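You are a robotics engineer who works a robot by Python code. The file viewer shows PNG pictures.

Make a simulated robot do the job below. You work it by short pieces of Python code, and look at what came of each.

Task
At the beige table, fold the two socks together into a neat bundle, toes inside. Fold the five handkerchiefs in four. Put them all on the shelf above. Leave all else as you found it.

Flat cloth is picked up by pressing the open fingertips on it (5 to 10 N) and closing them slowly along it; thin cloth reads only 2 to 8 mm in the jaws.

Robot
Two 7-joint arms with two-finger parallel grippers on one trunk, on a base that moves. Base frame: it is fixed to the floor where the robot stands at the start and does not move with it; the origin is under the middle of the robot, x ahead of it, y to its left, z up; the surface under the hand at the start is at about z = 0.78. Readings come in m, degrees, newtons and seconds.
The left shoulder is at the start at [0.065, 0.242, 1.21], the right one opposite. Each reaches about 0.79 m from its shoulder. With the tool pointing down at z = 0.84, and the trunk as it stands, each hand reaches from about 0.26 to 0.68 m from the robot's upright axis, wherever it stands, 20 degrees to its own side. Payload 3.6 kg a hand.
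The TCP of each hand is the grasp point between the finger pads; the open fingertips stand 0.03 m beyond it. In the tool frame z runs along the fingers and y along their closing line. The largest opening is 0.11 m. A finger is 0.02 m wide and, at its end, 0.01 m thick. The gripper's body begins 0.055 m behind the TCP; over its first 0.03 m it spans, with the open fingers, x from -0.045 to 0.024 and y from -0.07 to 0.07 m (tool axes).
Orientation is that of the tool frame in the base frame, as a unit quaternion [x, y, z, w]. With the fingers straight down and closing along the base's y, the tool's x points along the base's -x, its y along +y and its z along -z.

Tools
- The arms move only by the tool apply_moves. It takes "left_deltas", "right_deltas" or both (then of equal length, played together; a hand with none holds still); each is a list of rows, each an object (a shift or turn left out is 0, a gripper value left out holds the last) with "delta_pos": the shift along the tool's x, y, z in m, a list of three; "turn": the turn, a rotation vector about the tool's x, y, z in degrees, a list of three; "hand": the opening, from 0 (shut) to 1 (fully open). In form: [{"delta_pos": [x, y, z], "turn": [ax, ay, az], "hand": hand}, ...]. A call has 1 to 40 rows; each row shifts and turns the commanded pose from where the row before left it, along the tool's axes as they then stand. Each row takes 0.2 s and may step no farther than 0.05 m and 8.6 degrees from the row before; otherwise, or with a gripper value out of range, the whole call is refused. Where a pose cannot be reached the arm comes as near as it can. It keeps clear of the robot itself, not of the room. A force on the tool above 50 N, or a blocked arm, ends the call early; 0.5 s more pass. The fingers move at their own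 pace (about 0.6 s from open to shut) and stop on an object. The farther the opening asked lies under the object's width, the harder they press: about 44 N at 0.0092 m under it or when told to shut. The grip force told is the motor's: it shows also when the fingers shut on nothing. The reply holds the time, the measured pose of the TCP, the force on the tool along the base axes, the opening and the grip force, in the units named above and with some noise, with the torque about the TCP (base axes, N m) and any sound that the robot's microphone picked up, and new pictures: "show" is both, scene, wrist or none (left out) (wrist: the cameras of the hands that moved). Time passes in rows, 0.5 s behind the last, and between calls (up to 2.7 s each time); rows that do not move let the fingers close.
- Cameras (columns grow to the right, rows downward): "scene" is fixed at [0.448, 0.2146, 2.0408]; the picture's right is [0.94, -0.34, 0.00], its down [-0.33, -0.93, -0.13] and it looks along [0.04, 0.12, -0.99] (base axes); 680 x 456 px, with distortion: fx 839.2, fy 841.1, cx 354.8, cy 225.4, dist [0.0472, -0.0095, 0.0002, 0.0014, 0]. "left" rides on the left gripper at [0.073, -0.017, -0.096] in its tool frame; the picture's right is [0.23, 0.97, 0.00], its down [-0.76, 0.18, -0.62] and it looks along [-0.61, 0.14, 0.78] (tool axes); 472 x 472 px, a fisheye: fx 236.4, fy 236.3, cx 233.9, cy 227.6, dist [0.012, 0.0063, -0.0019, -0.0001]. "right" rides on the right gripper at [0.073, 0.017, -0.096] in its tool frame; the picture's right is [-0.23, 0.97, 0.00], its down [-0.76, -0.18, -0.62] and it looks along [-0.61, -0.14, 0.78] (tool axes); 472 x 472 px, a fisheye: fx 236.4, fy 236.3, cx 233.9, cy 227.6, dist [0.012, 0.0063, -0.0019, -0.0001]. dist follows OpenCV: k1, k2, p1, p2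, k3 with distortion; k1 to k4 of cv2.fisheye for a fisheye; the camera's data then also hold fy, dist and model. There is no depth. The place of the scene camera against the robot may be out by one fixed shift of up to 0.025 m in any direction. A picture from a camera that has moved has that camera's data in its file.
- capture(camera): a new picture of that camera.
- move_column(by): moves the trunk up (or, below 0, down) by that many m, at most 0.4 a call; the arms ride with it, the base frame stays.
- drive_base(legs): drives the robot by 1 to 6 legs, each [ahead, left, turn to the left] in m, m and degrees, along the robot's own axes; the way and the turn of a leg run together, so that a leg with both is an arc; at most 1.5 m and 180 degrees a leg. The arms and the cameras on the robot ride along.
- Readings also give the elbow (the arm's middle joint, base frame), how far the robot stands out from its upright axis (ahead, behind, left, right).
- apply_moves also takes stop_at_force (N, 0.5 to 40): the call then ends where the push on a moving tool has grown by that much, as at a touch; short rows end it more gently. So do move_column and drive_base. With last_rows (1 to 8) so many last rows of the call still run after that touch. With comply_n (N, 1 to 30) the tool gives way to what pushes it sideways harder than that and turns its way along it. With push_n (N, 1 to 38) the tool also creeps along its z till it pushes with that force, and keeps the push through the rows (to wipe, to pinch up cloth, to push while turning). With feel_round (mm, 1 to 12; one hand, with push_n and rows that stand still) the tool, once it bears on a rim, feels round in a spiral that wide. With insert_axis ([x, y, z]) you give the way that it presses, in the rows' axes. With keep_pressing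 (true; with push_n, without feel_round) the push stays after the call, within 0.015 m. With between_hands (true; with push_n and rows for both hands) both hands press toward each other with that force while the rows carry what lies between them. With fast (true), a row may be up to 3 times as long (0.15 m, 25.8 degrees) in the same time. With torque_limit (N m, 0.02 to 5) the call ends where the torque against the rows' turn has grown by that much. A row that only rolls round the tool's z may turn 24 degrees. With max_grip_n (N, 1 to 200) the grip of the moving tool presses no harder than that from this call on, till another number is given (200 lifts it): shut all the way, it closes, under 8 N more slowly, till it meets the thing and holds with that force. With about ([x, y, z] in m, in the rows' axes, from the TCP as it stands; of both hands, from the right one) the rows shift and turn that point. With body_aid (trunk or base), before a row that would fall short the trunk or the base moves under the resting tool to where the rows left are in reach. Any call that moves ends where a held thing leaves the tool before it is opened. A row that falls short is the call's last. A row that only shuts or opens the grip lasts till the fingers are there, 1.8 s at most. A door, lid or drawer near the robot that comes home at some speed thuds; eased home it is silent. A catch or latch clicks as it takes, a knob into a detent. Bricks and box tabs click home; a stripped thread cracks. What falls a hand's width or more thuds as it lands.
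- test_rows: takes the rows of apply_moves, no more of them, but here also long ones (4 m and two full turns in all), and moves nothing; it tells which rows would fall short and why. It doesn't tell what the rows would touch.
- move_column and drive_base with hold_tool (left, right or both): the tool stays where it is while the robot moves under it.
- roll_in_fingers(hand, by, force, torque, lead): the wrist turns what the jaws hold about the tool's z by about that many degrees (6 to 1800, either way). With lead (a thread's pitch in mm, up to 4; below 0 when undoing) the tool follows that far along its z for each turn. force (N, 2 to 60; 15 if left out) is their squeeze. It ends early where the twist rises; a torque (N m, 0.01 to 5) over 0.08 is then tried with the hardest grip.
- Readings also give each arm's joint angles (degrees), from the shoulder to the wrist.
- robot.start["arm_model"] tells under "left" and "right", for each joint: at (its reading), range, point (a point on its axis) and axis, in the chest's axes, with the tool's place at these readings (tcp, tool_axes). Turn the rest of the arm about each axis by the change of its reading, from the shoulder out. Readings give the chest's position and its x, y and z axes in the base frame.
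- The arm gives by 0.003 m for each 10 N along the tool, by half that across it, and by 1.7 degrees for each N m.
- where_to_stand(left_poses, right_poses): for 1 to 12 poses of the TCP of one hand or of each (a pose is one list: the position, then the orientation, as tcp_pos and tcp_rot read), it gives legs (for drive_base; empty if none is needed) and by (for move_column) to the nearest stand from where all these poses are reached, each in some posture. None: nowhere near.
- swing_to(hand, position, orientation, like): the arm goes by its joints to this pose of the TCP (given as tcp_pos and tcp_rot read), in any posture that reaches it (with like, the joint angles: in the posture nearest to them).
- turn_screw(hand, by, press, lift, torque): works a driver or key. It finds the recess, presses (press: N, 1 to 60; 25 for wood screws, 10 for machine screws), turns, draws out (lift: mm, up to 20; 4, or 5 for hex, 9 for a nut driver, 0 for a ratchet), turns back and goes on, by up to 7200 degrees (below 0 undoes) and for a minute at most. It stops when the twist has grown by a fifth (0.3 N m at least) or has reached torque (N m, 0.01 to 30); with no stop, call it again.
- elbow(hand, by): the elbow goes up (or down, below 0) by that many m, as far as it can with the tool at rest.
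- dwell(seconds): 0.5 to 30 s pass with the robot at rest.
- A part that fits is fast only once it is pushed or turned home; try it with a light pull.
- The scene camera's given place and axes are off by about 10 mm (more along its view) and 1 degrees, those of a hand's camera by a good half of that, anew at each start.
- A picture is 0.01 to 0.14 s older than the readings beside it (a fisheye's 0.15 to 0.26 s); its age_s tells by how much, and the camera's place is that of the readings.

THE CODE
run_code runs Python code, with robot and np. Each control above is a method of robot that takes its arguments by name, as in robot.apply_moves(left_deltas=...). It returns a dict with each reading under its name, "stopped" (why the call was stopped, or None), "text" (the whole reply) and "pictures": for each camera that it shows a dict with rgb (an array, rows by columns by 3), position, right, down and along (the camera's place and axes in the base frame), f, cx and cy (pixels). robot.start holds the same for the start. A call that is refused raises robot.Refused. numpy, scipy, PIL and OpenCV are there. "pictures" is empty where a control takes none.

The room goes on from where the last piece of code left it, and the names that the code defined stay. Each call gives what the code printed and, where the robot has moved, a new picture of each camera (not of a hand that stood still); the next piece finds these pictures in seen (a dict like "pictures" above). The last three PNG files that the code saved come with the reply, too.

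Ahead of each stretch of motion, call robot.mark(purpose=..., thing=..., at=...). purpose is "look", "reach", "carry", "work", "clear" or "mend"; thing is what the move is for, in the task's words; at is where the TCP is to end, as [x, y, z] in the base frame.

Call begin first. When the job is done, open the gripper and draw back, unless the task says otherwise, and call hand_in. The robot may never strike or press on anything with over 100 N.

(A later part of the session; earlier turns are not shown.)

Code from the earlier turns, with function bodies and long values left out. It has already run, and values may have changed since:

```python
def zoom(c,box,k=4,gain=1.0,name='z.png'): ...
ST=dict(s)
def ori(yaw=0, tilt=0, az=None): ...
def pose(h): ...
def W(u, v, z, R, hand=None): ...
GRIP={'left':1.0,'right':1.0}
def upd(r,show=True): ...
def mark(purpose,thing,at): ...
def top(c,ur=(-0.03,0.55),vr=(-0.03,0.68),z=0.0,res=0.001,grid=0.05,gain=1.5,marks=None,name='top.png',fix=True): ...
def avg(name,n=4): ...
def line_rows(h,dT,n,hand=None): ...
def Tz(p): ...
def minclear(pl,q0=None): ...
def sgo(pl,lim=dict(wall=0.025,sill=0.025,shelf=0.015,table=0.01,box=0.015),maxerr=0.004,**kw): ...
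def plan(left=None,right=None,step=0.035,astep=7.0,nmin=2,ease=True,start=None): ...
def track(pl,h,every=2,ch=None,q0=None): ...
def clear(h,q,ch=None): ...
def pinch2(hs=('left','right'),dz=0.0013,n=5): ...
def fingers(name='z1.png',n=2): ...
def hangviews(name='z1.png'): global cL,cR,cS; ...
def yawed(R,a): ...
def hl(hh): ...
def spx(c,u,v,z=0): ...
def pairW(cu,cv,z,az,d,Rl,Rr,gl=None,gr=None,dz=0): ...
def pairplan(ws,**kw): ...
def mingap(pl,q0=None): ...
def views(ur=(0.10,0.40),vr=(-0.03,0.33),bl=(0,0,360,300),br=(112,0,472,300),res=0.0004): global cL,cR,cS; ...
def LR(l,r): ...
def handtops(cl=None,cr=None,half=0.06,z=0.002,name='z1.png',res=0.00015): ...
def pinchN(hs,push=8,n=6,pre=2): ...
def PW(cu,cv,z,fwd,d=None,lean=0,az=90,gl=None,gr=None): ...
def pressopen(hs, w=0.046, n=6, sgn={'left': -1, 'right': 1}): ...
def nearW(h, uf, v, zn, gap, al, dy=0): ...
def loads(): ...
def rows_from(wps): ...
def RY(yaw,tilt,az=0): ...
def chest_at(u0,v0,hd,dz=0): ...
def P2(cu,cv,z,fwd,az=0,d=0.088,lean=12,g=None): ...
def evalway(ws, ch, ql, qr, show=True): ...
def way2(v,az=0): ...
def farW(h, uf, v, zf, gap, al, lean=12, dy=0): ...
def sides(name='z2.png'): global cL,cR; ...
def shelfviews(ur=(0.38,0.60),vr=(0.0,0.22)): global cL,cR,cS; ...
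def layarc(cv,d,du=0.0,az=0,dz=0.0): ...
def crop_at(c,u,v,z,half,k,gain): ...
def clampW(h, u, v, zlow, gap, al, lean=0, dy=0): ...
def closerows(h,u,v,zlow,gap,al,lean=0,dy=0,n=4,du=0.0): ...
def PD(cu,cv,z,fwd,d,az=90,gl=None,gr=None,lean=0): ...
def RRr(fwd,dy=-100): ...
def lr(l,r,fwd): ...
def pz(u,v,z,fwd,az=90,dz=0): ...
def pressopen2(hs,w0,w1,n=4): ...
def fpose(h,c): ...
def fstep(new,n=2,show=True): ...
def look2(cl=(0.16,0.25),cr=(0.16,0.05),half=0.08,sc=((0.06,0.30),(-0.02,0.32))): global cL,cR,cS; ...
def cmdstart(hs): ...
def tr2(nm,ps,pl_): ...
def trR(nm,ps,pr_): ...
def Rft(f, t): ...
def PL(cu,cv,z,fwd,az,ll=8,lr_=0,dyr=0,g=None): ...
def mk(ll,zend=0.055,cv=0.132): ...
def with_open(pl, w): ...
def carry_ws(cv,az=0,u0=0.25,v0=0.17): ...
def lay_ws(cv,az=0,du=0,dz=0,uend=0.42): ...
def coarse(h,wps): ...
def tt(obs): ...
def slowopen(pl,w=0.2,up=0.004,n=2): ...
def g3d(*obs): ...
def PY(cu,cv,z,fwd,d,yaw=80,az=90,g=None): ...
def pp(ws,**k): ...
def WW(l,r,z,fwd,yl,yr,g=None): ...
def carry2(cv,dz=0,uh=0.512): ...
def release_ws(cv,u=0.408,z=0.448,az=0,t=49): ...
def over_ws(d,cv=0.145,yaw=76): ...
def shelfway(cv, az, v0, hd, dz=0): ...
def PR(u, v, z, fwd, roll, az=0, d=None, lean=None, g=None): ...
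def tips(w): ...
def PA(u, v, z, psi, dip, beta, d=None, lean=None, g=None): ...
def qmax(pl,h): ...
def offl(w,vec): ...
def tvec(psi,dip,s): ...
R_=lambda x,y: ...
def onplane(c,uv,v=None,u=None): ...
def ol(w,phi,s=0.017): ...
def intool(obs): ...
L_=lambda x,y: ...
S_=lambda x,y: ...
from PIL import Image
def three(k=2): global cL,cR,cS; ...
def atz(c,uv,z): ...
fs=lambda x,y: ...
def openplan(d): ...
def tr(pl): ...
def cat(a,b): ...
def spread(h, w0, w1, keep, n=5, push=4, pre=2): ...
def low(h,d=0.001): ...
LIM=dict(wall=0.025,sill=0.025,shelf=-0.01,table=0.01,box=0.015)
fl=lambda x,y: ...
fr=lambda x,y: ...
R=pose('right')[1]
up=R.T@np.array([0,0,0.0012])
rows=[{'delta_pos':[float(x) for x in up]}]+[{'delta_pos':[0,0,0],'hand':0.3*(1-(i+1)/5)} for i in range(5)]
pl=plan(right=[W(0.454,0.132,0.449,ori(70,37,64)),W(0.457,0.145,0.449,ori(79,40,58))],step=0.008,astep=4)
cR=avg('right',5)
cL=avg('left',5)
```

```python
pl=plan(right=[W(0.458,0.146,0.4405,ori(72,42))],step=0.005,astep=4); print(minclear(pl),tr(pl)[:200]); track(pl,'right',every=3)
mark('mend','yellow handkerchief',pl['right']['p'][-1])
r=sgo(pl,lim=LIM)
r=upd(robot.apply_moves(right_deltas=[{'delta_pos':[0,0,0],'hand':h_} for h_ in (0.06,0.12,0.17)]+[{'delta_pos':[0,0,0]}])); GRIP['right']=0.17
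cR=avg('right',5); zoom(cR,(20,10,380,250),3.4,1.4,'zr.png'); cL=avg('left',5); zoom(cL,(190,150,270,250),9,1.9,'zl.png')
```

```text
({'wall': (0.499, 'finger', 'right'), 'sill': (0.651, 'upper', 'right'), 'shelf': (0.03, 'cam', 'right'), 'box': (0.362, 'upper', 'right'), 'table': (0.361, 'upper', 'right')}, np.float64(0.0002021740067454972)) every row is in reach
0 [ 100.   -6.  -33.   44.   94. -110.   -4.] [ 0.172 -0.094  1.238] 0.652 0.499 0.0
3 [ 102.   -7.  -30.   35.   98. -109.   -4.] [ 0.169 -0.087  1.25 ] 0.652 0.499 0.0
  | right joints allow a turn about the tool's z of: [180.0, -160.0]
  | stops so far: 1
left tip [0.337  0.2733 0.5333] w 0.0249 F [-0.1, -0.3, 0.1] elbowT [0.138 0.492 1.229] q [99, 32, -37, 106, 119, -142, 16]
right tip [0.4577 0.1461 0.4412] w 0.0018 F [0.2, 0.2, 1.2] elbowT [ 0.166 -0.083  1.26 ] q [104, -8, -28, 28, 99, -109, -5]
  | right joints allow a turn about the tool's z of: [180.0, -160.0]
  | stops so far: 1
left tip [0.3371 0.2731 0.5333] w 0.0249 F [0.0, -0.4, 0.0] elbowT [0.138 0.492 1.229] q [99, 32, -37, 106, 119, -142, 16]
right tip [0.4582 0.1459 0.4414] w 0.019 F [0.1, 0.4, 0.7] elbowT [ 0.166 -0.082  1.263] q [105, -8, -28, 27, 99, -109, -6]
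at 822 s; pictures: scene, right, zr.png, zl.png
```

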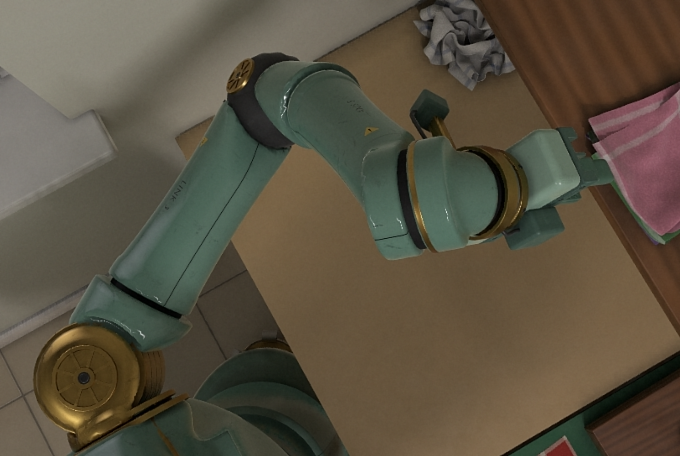

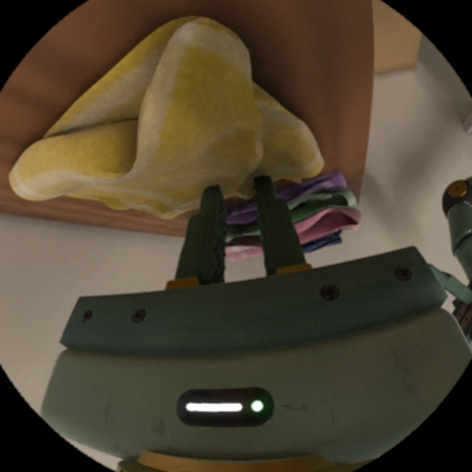

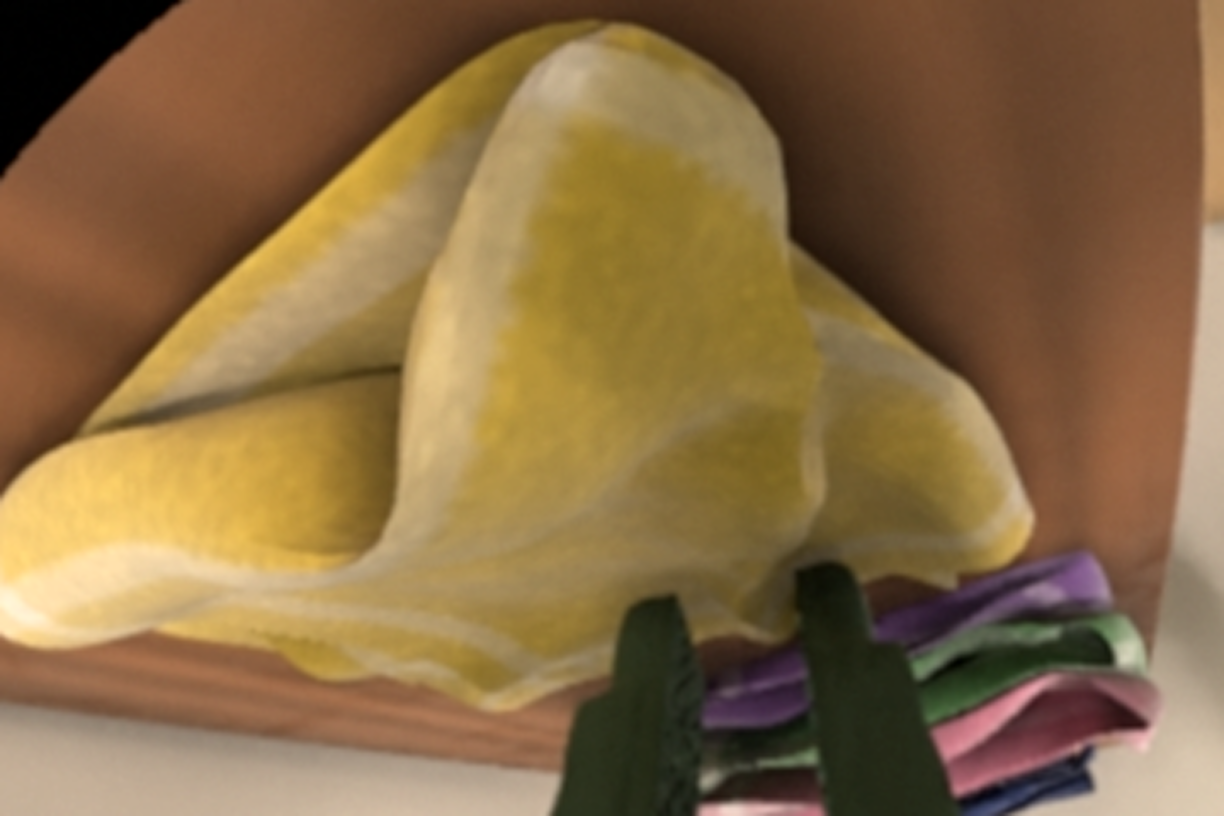

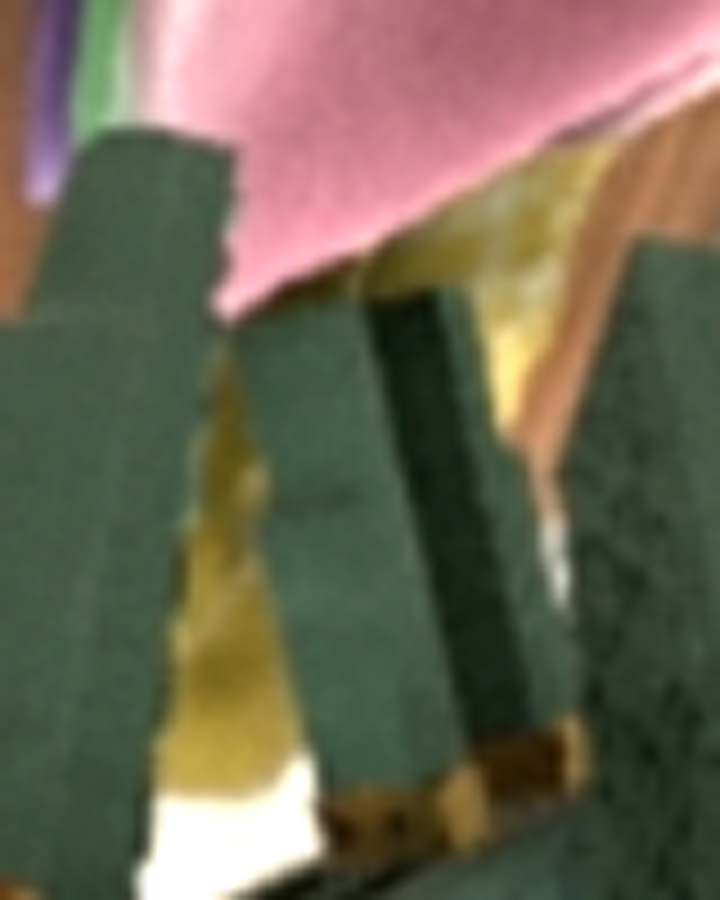

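```python
pl=plan(right=[W(0.455,0.143,0.465,ori(71,43)),W(0.42,0.15,0.52,ori(72,42,45))],step=0.022); print(minclear(pl),mingap(pl))
mark('clear','yellow handkerchief',pl['right']['p'][-1])
r=sgo(pl,lim=LIM)
cR=avg('right',6); cL=avg('left',6); zoom(cR,(90,0,330,190),5,1.3,'zr.png'); zoom(cL,(190,150,270,250),9,1.7,'zl.png')
top(cR,(0.36,0.58),(0.0,0.22),z=0.436,res=0.00025,grid=0.02,gain=1.4,name='z1.png',fix=False); print(Tz(cR['position']))
```

```text
({'wall': (0.483, 'body', 'right'), 'sill': (0.644, 'body', 'right'), 'shelf': (0.032, 'cam', 'right'), 'box': (0.384, 'upper', 'right'), 'table': (0.368, 'upper', 'right')}, np.float64(0.0001932529224081514)) (0.093, 'body', 'body')
  | right joints allow a turn about the tool's z of: [150.0, -190.0]
  | stops so far: 1
left tip [0.337  0.2733 0.5333] w 0.0249 F [0.3, -0.1, 0.0] elbowT [0.138 0.492 1.229] q [99, 32, -37, 106, 119, -142, 16]
right tip [0.42   0.1499 0.5199] w 0.019 F [0.5, 0.0, 0.6] elbowT [ 0.169 -0.099  1.259] q [104, -4, -35, 57, 95, -118, 17]
[0.33795304 0.03739292 0.56615193]
at 823 s; pictures: scene, right, zr.png, zl.png, z1.png
```

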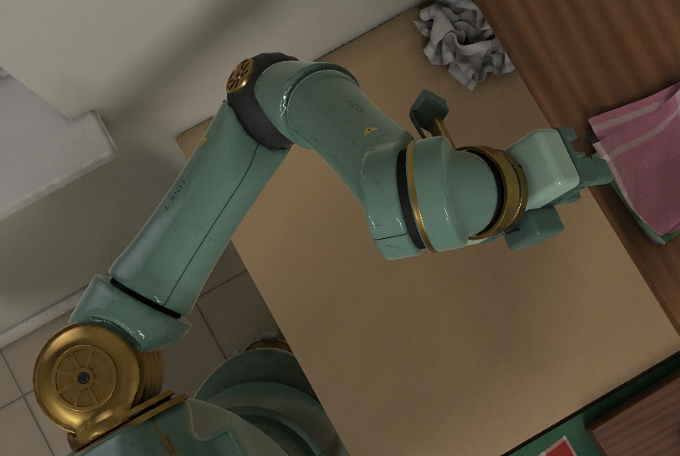

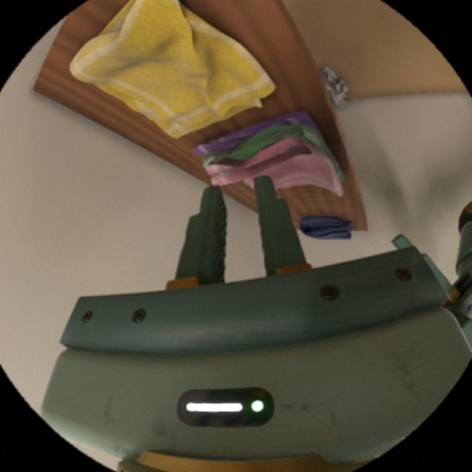

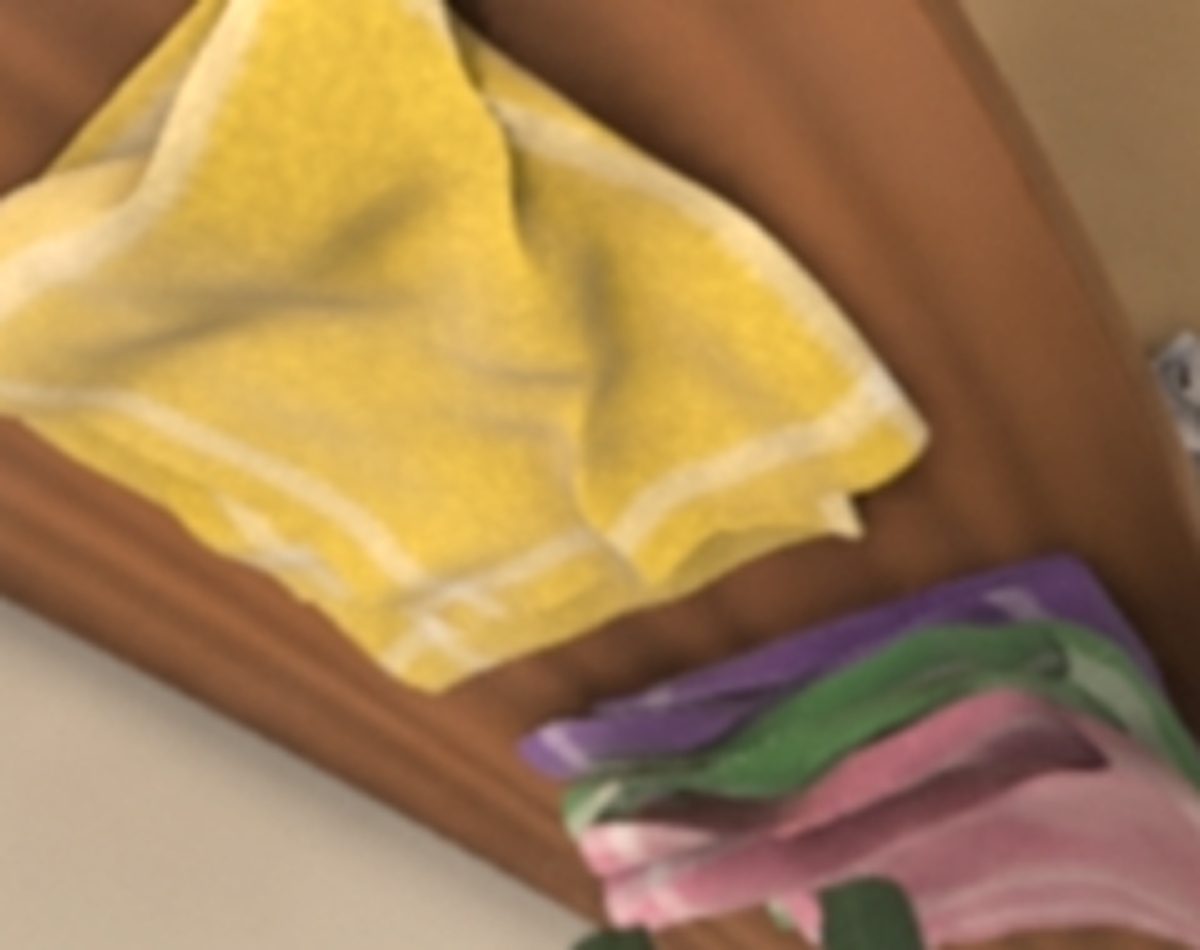

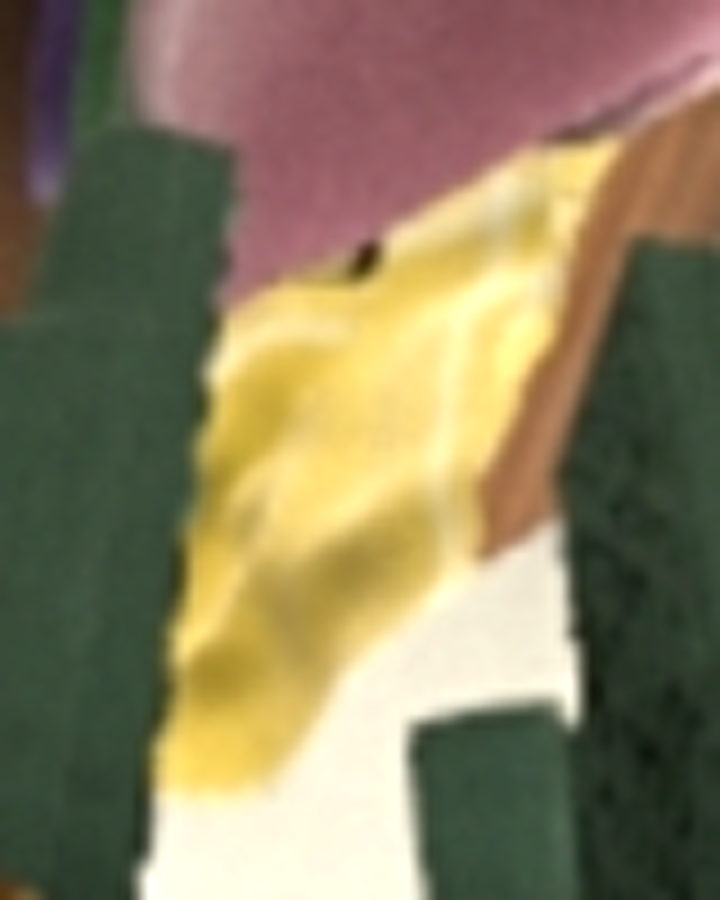

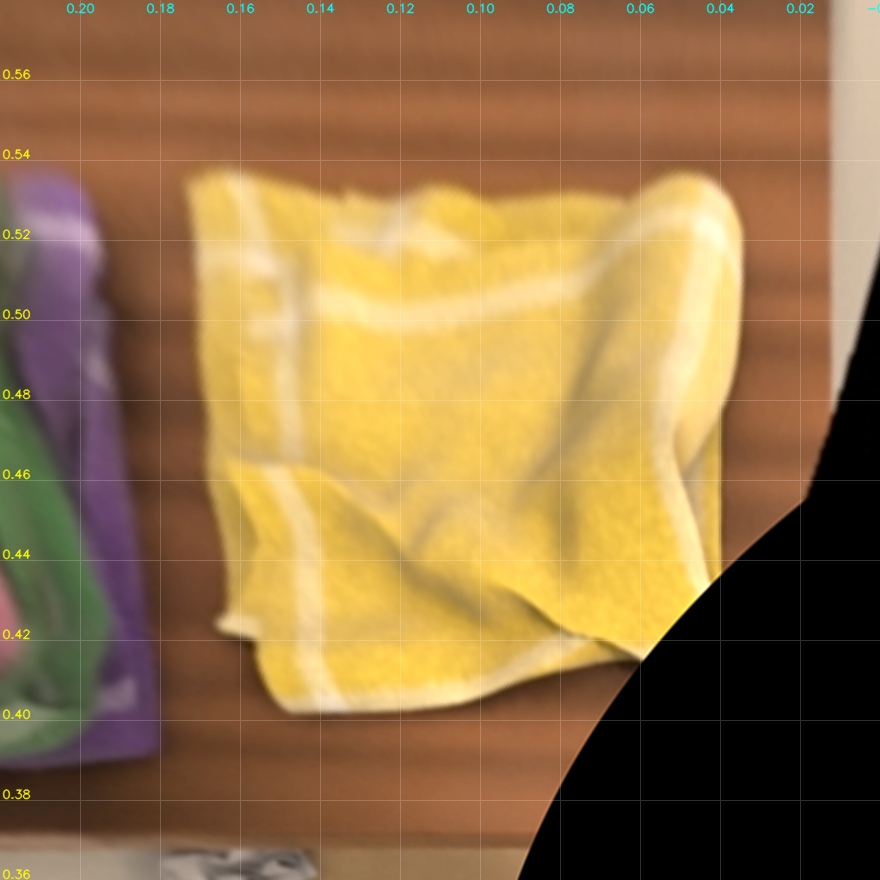

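```python
cR=avg('right',12); cL=avg('left',10)
def enh(im):
    b=im[...,2].astype(float); b=(b-np.percentile(b,3))/(np.percentile(b,99.5)-np.percentile(b,3)); return (np.clip(b,0,1)*255).astype(np.uint8)
z=zoom(cR,(115,75,215,145),13,1.3,'zr.png'); Image.fromarray(enh(z)).save('z2.png')
zoom(cL,(225,155,270,205),18,1.35,'zl.png')
```

```text
at 823 s; pictures: zr.png, z2.png, zl.png
```

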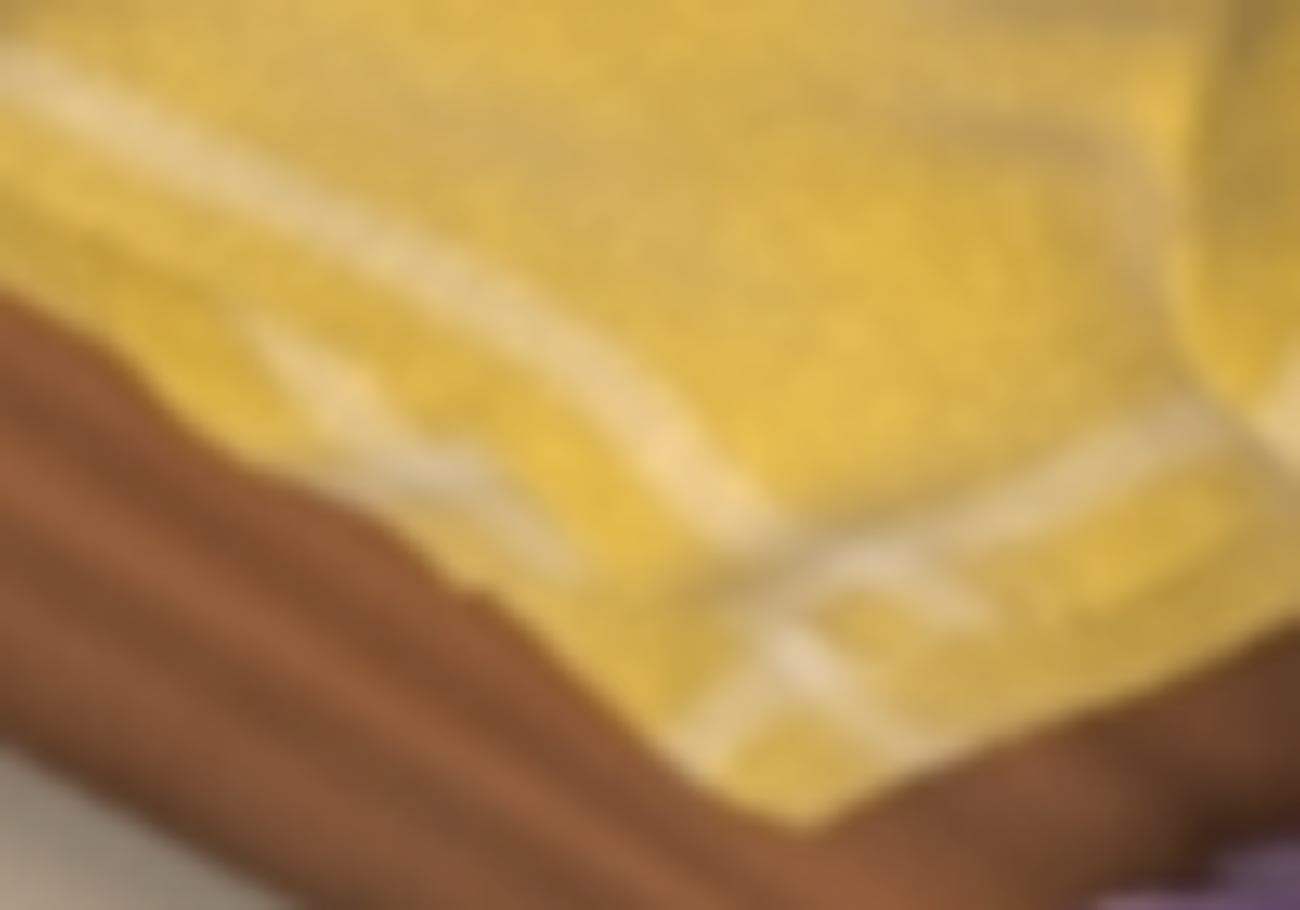

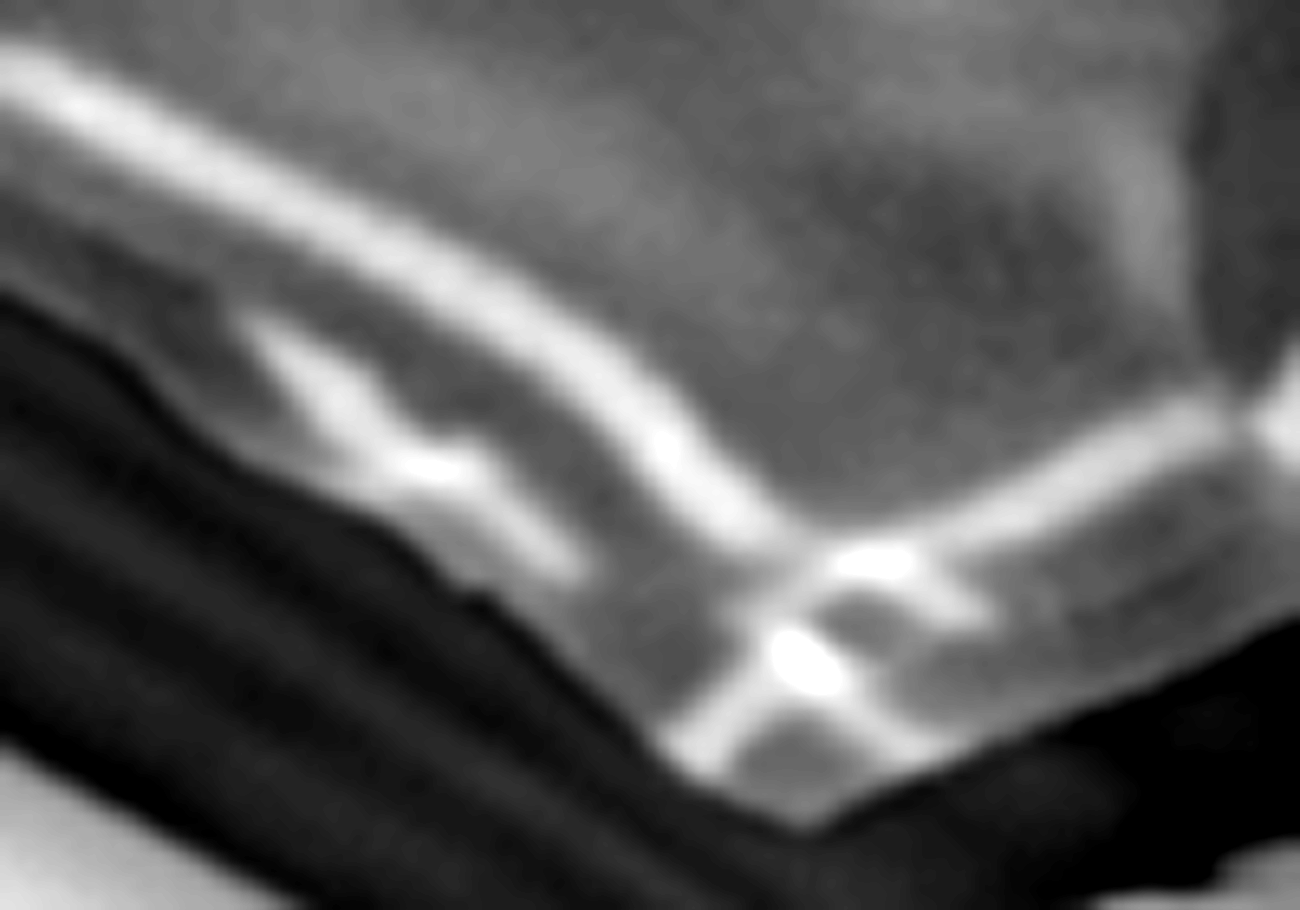

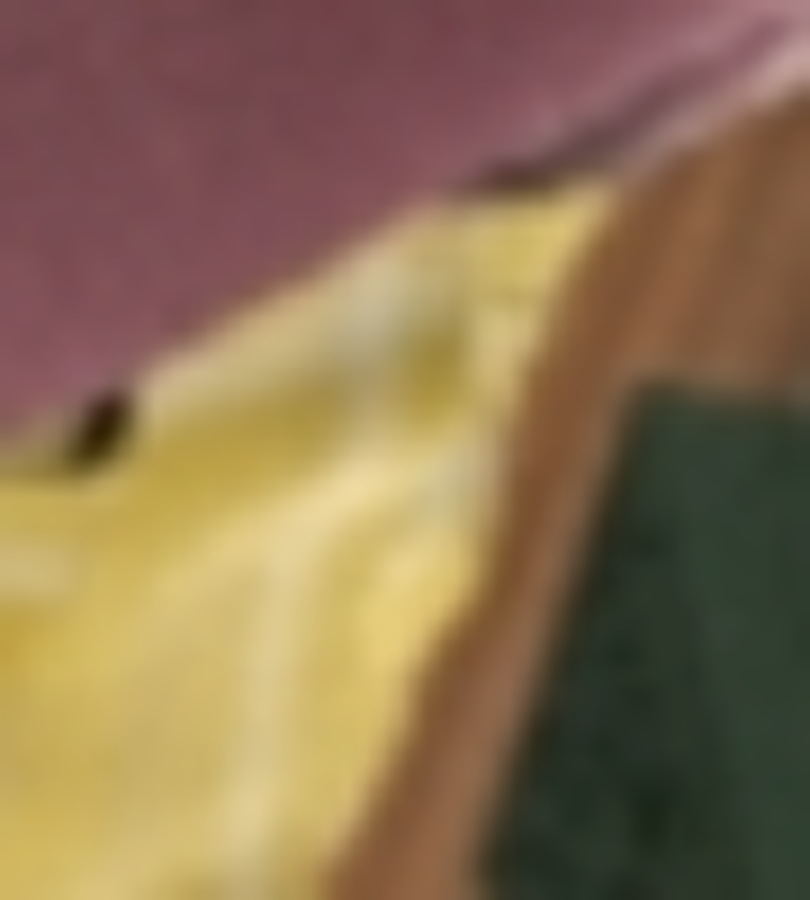

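```python
for yw,tl in ((192,44),(195,42),(190,48),(10,42)):
    Rz=ori(yw,tl,yw%180)
    mid=ori((72+yw)/2,46,25)
    pl=plan(right=[W(0.465,0.125,0.51,mid,0.25),W(0.52,0.112,0.47,Rz,0.27),W(0.532,0.112,0.44,Rz,0.27),W(0.532,0.137,0.447,Rz,0.27)],step=0.03,astep=8)
    print(yw,tl,minclear(pl),mingap(pl),tr(pl)[:300]); track(pl,'right',every=len(pl['right']['rows'])//2)
```

```text
192 44 ({'wall': (0.449, 'body', 'right'), 'sill': (0.606, 'upper', 'right'), 'shelf': (0.041, 'body', 'right'), 'box': (0.377, 'upper', 'right'), 'table': (0.366, 'upper', 'right')}, np.float64(0.0001796573551236587)) (0.093, 'body', 'body') every row is in reach
0 [ 104.   -4.  -35.   57.   95. -118.   17.] [ 0.169 -0.099  1.259] 0.644 0.484 0.0
13 [ 104.   -3.  -42.   57.   80. -109.  -58.] [ 0.171 -0.104  1.254] 0.661 0.481 0.0
26 [ 113.  -19.  -52.   14.   70.  -83. -137.] [ 0.137 -0.017  1.292] 0.606 0.449 0.0001
195 42 ({'wall': (0.455, 'body', 'right'), 'sill': (0.614, 'upper', 'right'), 'shelf': (0.044, 'body', 'right'), 'box': (0.378, 'upper', 'right'), 'table': (0.366, 'upper', 'right')}, np.float64(0.006210043673782083)) (0.093, 'body', 'body') right hand would fall short: row 26 (row 26: the arm is stretched; short by 0.008 m and 0.0 degrees; no clear posture reaches the last pose from here; it does with the base 0.1 m ahead and 0.0 to the left; it does with the tool turned by [23.0, -13.0, 14.0] degrees about the base axes; with body_aid
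0 [ 104.   -4.  -35.   57.   95. -118.   17.] [ 0.169 -0.099  1.259] 0.644 0.484 0.0
13 [ 104.   -3.  -42.   57.   80. -109.  -59.] [ 0.171 -0.104  1.254] 0.661 0.481 0.0
26 [ 112.  -17.  -46.   17.   68.  -86. -139.] [ 0.142 -0.027  1.289] 0.614 0.455 0.0051
190 48 ({'wall': (0.448, 'body', 'right'), 'sill': (0.627, 'fore', 'right'), 'shelf': (0.035, 'body', 'right'), 'box': (0.369, 'upper', 'right'), 'table': (0.363, 'upper', 'right')}, np.float64(8.602412461711977e-05)) (0.093, 'body', 'body') every row is in reach
0 [ 104.   -4.  -35.   57.   95. -118.   17.] [ 0.169 -0.099  1.259] 0.644 0.484 0.0
12 [ 104.   -3.  -42.   58.   80. -109.  -54.] [ 0.171 -0.104  1.253] 0.661 0.482 0.0
24 [ 104.   -9.  -54.   40.   67.  -90. -122.] [ 0.165 -0.07   1.251] 0.64 0.46 0.0
10 42 ({'wall': (0.45, 'body', 'right'), 'sill': (0.606, 'upper', 'right'), 'shelf': (0.03, 'cam', 'right'), 'box': (0.375, 'upper', 'right'), 'table': (0.365, 'upper', 'right')}, np.float64(0.010386513513355884)) (0.093, 'body', 'body') right hand would fall short: row 13 (row 13: the arm is stretched; short by 0.014 m and 0.0 degrees; no clear posture reaches the last pose from here; it does with the base 0.1 m ahead and 0.0 to the left; it does with the tool turned by [22.0, -15.0, 14.0] degrees about the base axes; with body_aid
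0 [ 104.   -4.  -35.   57.   95. -118.   17.] [ 0.169 -0.099  1.259] 0.644 0.484 0.0
6 [ 104.   -5.  -41.   55.   78. -110.   43.] [ 0.169 -0.095  1.256] 0.657 0.473 0.0
12 [113. -19. -46.  11.  65. -85.  44.] [ 0.135 -0.016  1.296] 0.606 0.457 0.0008
at 823 s; pictures: scene
```

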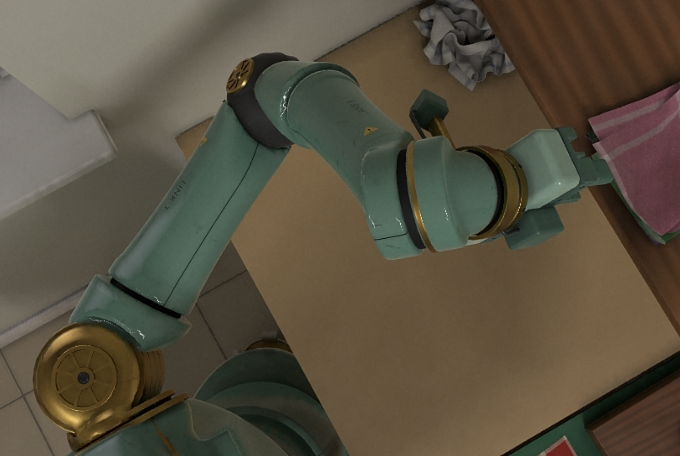

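```python
Rz=ori(188,48,8)
pl=plan(right=[W(0.465,0.128,0.508,ori(130,47,25),0.22),W(0.516,0.113,0.463,Rz,0.26)],step=0.03,astep=8); print(minclear(pl),mingap(pl))
mark('mend','yellow handkerchief',pl['right']['p'][-1])
r=sgo(pl,lim=LIM)
cR=avg('right',8); zoom(cR,(130,80,350,250),5.5,1.3,'zr.png')
im=top(cR,(0.46,0.58),(0.02,0.20),z=0.435,res=0.00015,grid=0.01,gain=1.3,name='z1.png',fix=False); print(Tz(cR['position']))
Image.fromarray(enh(top(cR,(0.46,0.58),(0.02,0.20),z=0.435,res=0.00015,grid=0,gain=1.3,name=None,fix=False))).save('z2.png')
```

```text
({'wall': (0.469, 'body', 'right'), 'sill': (0.642, 'body', 'right'), 'shelf': (0.057, 'body', 'right'), 'box': (0.368, 'upper', 'right'), 'table': (0.363, 'upper', 'right')}, np.float64(0.00014685308267000621)) (0.093, 'body', 'body')
  | right joints allow a turn about the tool's z of: [300.0, -60.0]
  | stops so far: 1
left tip [0.337  0.2734 0.5333] w 0.0249 F [-0.1, 0.0, 0.0] elbowT [0.138 0.492 1.229] q [99, 32, -37, 106, 119, -142, 16]
right tip [0.516  0.1124 0.4628] w 0.0281 F [0.1, 0.2, 0.3] elbowT [ 0.168 -0.085  1.254] q [105, -6, -54, 47, 70, -98, -114]
[0.47301994 0.09269783 0.60130025]
at 827 s; pictures: scene, right, zr.png, z1.png, z2.png
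```

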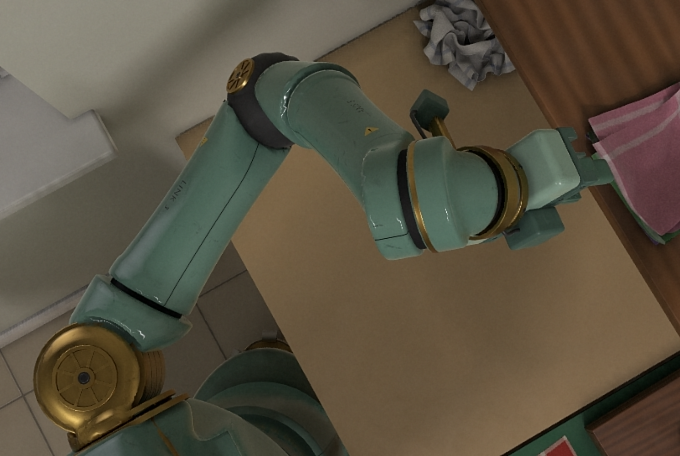

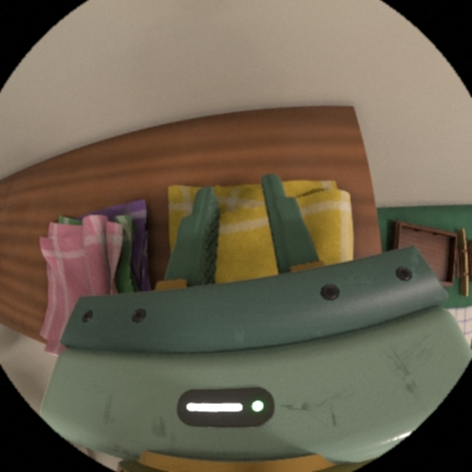

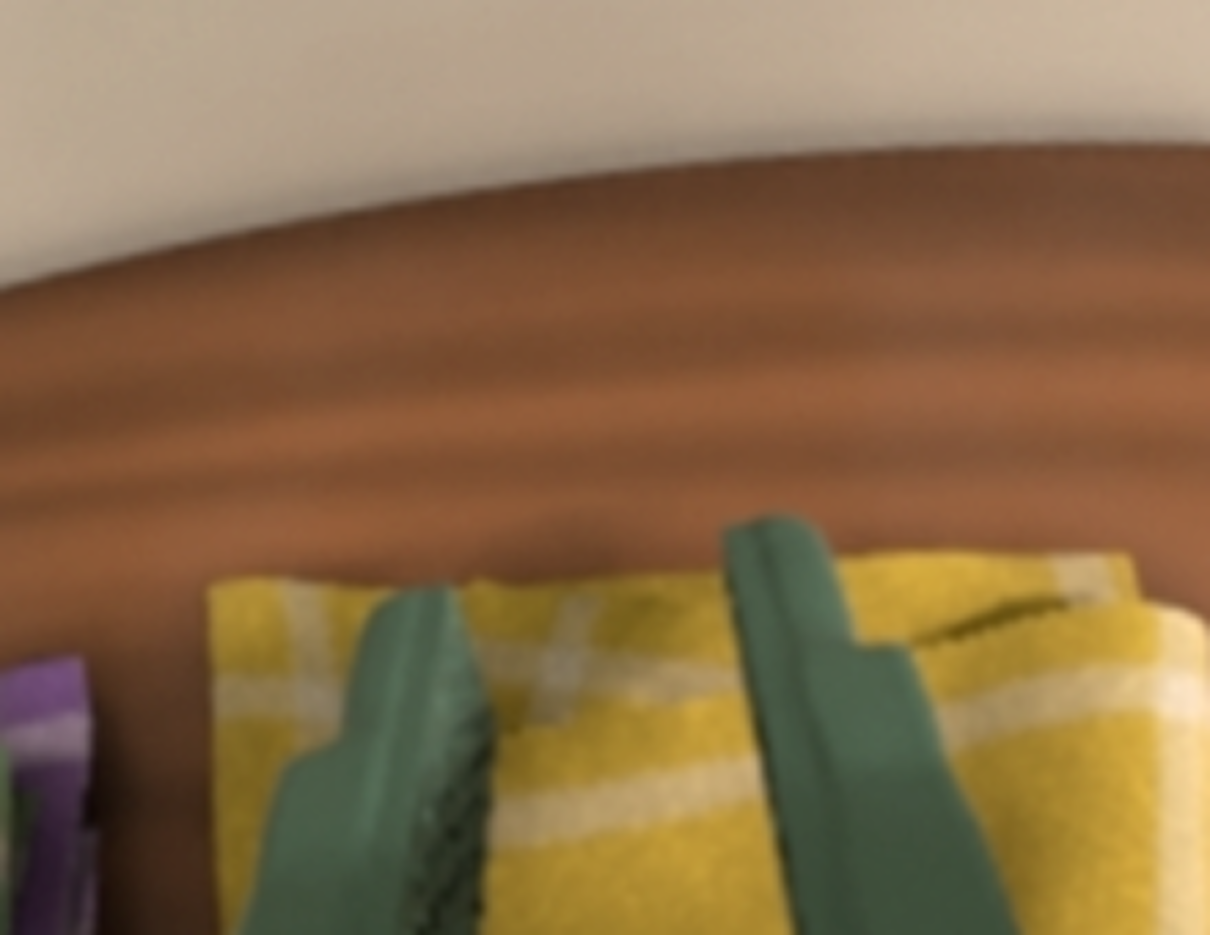

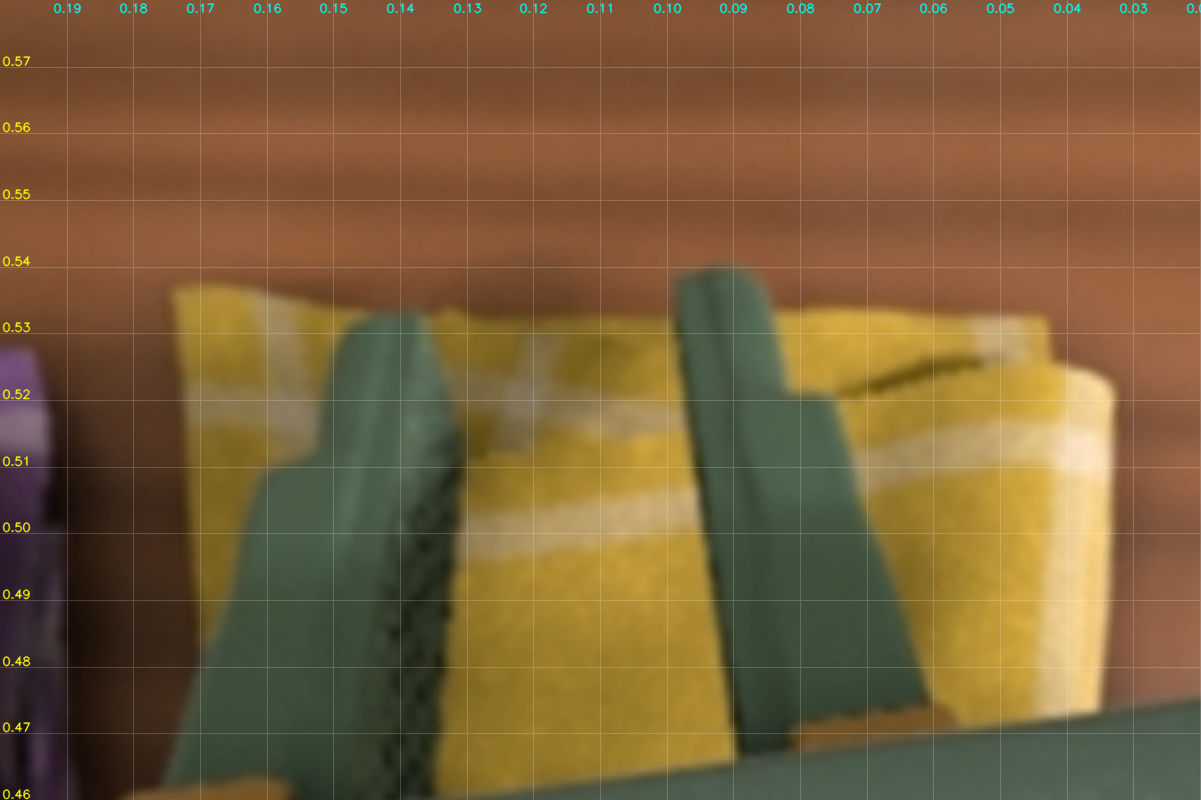

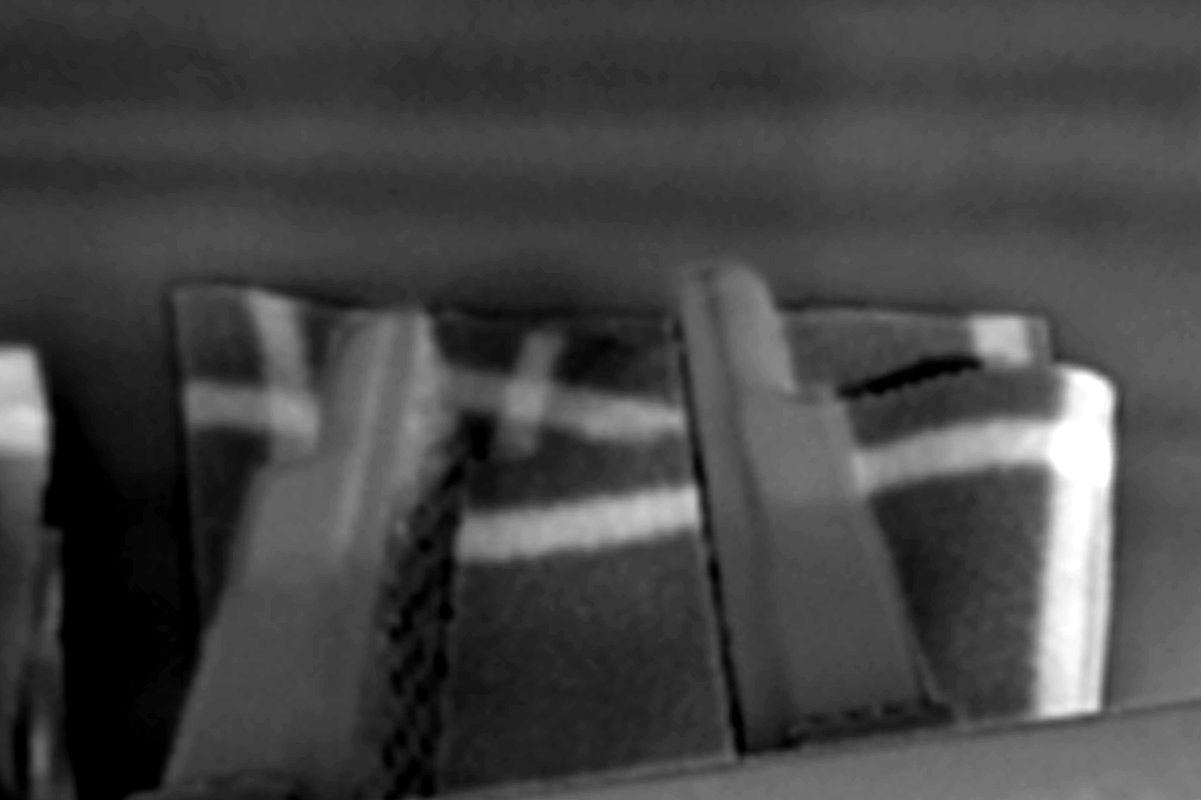

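```python
pl=plan(right=[W(0.5275,0.1135,0.4475,Rz,0.235)],step=0.01); print(minclear(pl))
mark('mend','yellow handkerchief',pl['right']['p'][-1])
r=sgo(pl,lim=LIM,quiet=True)
r=upd(robot.apply_moves(right_deltas=line_rows('right',[0,0,-0.011],7),stop_at_force=1.5))
cR=avg('right',8); zoom(cR,(160,140,320,240),7.5,1.4,'zr.png')
```

```text
({'wall': (0.469, 'body', 'right'), 'sill': (0.648, 'upper', 'right'), 'shelf': (0.042, 'body', 'right'), 'box': (0.375, 'upper', 'right'), 'table': (0.365, 'upper', 'right')}, np.float64(0.00014571436522619854))
STOPPED: stopped in row 7 (right hand): the force on the tool changed by as much as was asked; the commanded pose now lies on the row's line, as far along as the tool got
  | right joints allow a turn about the tool's z of: [300.0, -50.0]
  | stops so far: 1
  | stopped in row 7 (right hand): the force on the tool changed by as much as was asked; the commanded pose now lies on the row's line, as far along as the tool got
left tip [0.3368 0.2731 0.5333] w 0.0249 F [-0.1, -0.3, -0.1] elbowT [0.138 0.492 1.229] q [99, 32, -37, 106, 119, -142, 16]
right tip [0.5276 0.1141 0.4402] w 0.026 F [-0.1, 0.5, 0.9] elbowT [ 0.169 -0.081  1.245] q [103, -6, -55, 44, 67, -94, -117]
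at 830 s; pictures: scene, right, zr.png
```

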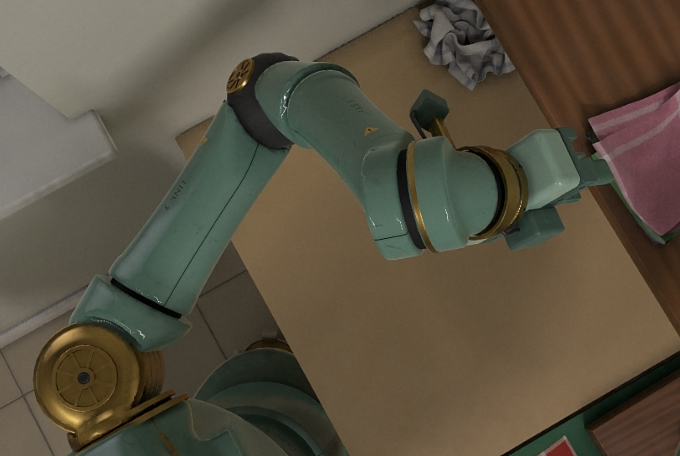

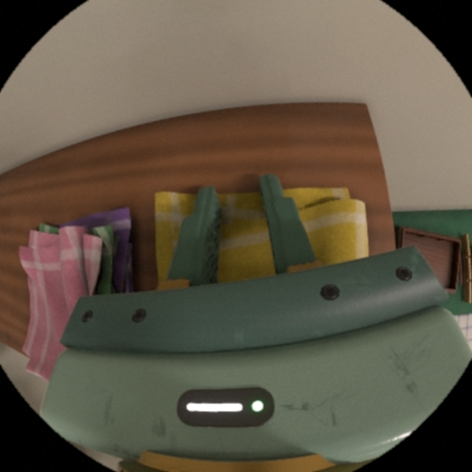

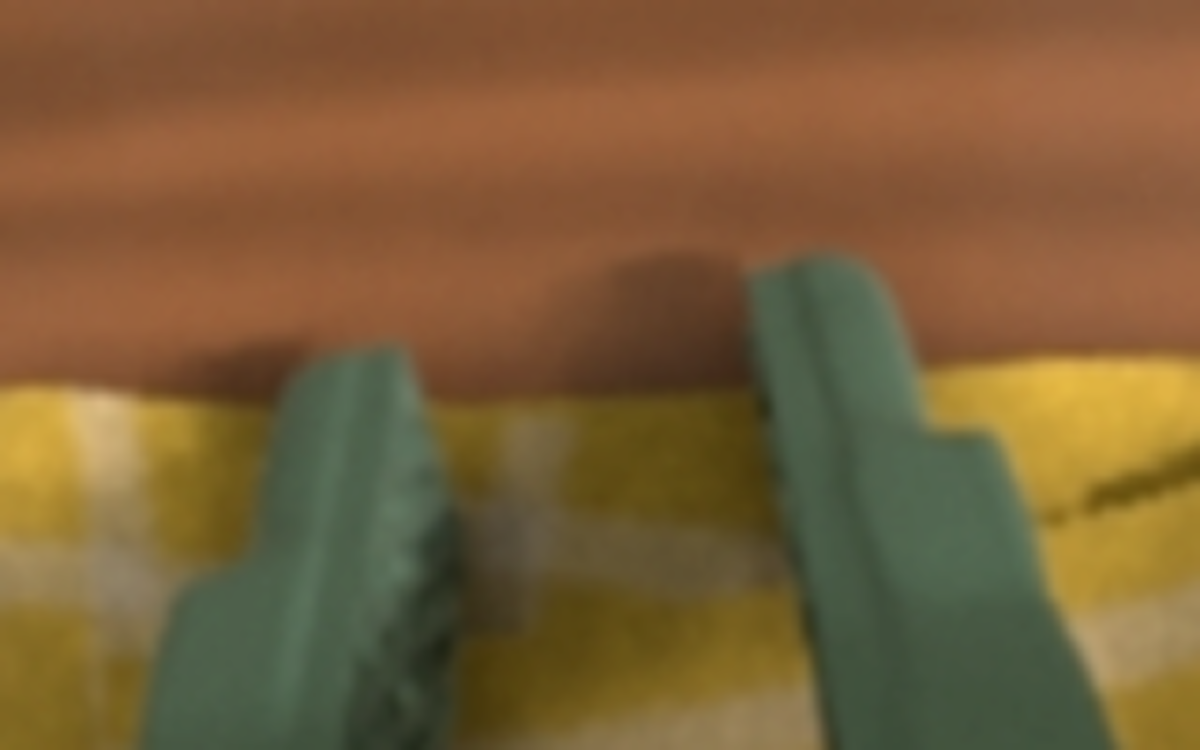

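```python
R=pose('right')[1]; up=R.T@np.array([0,0,0.0006])
rows=[{'delta_pos':[float(x) for x in up],'hand':0.19}]+[{'delta_pos':[0,0,0],'hand':0.19*(1-(i+1)/4)} for i in range(4)]
mark('mend','yellow handkerchief',pose('right')[0])
r=upd(robot.apply_moves(right_deltas=rows)); GRIP['right']=0.0; print(ST['right_grasp_force'])
cR=avg('right',8); zoom(cR,(140,140,380,260),5,1.4,'zr.png')
```

```text
| right joints allow a turn about the tool's z of: [300.0, -50.0]
  | stops so far: 1
left tip [0.337  0.2733 0.5333] w 0.0249 F [0.0, -0.4, 0.2] elbowT [0.138 0.492 1.229] q [99, 32, -37, 106, 119, -142, 16]
right tip [0.5276 0.1134 0.4402] w 0.0 F [-0.6, 0.8, 0.5] elbowT [ 0.169 -0.083  1.243] q [103, -6, -55, 45, 67, -94, -117]
33.6
at 832 s; pictures: scene, right, zr.png
```

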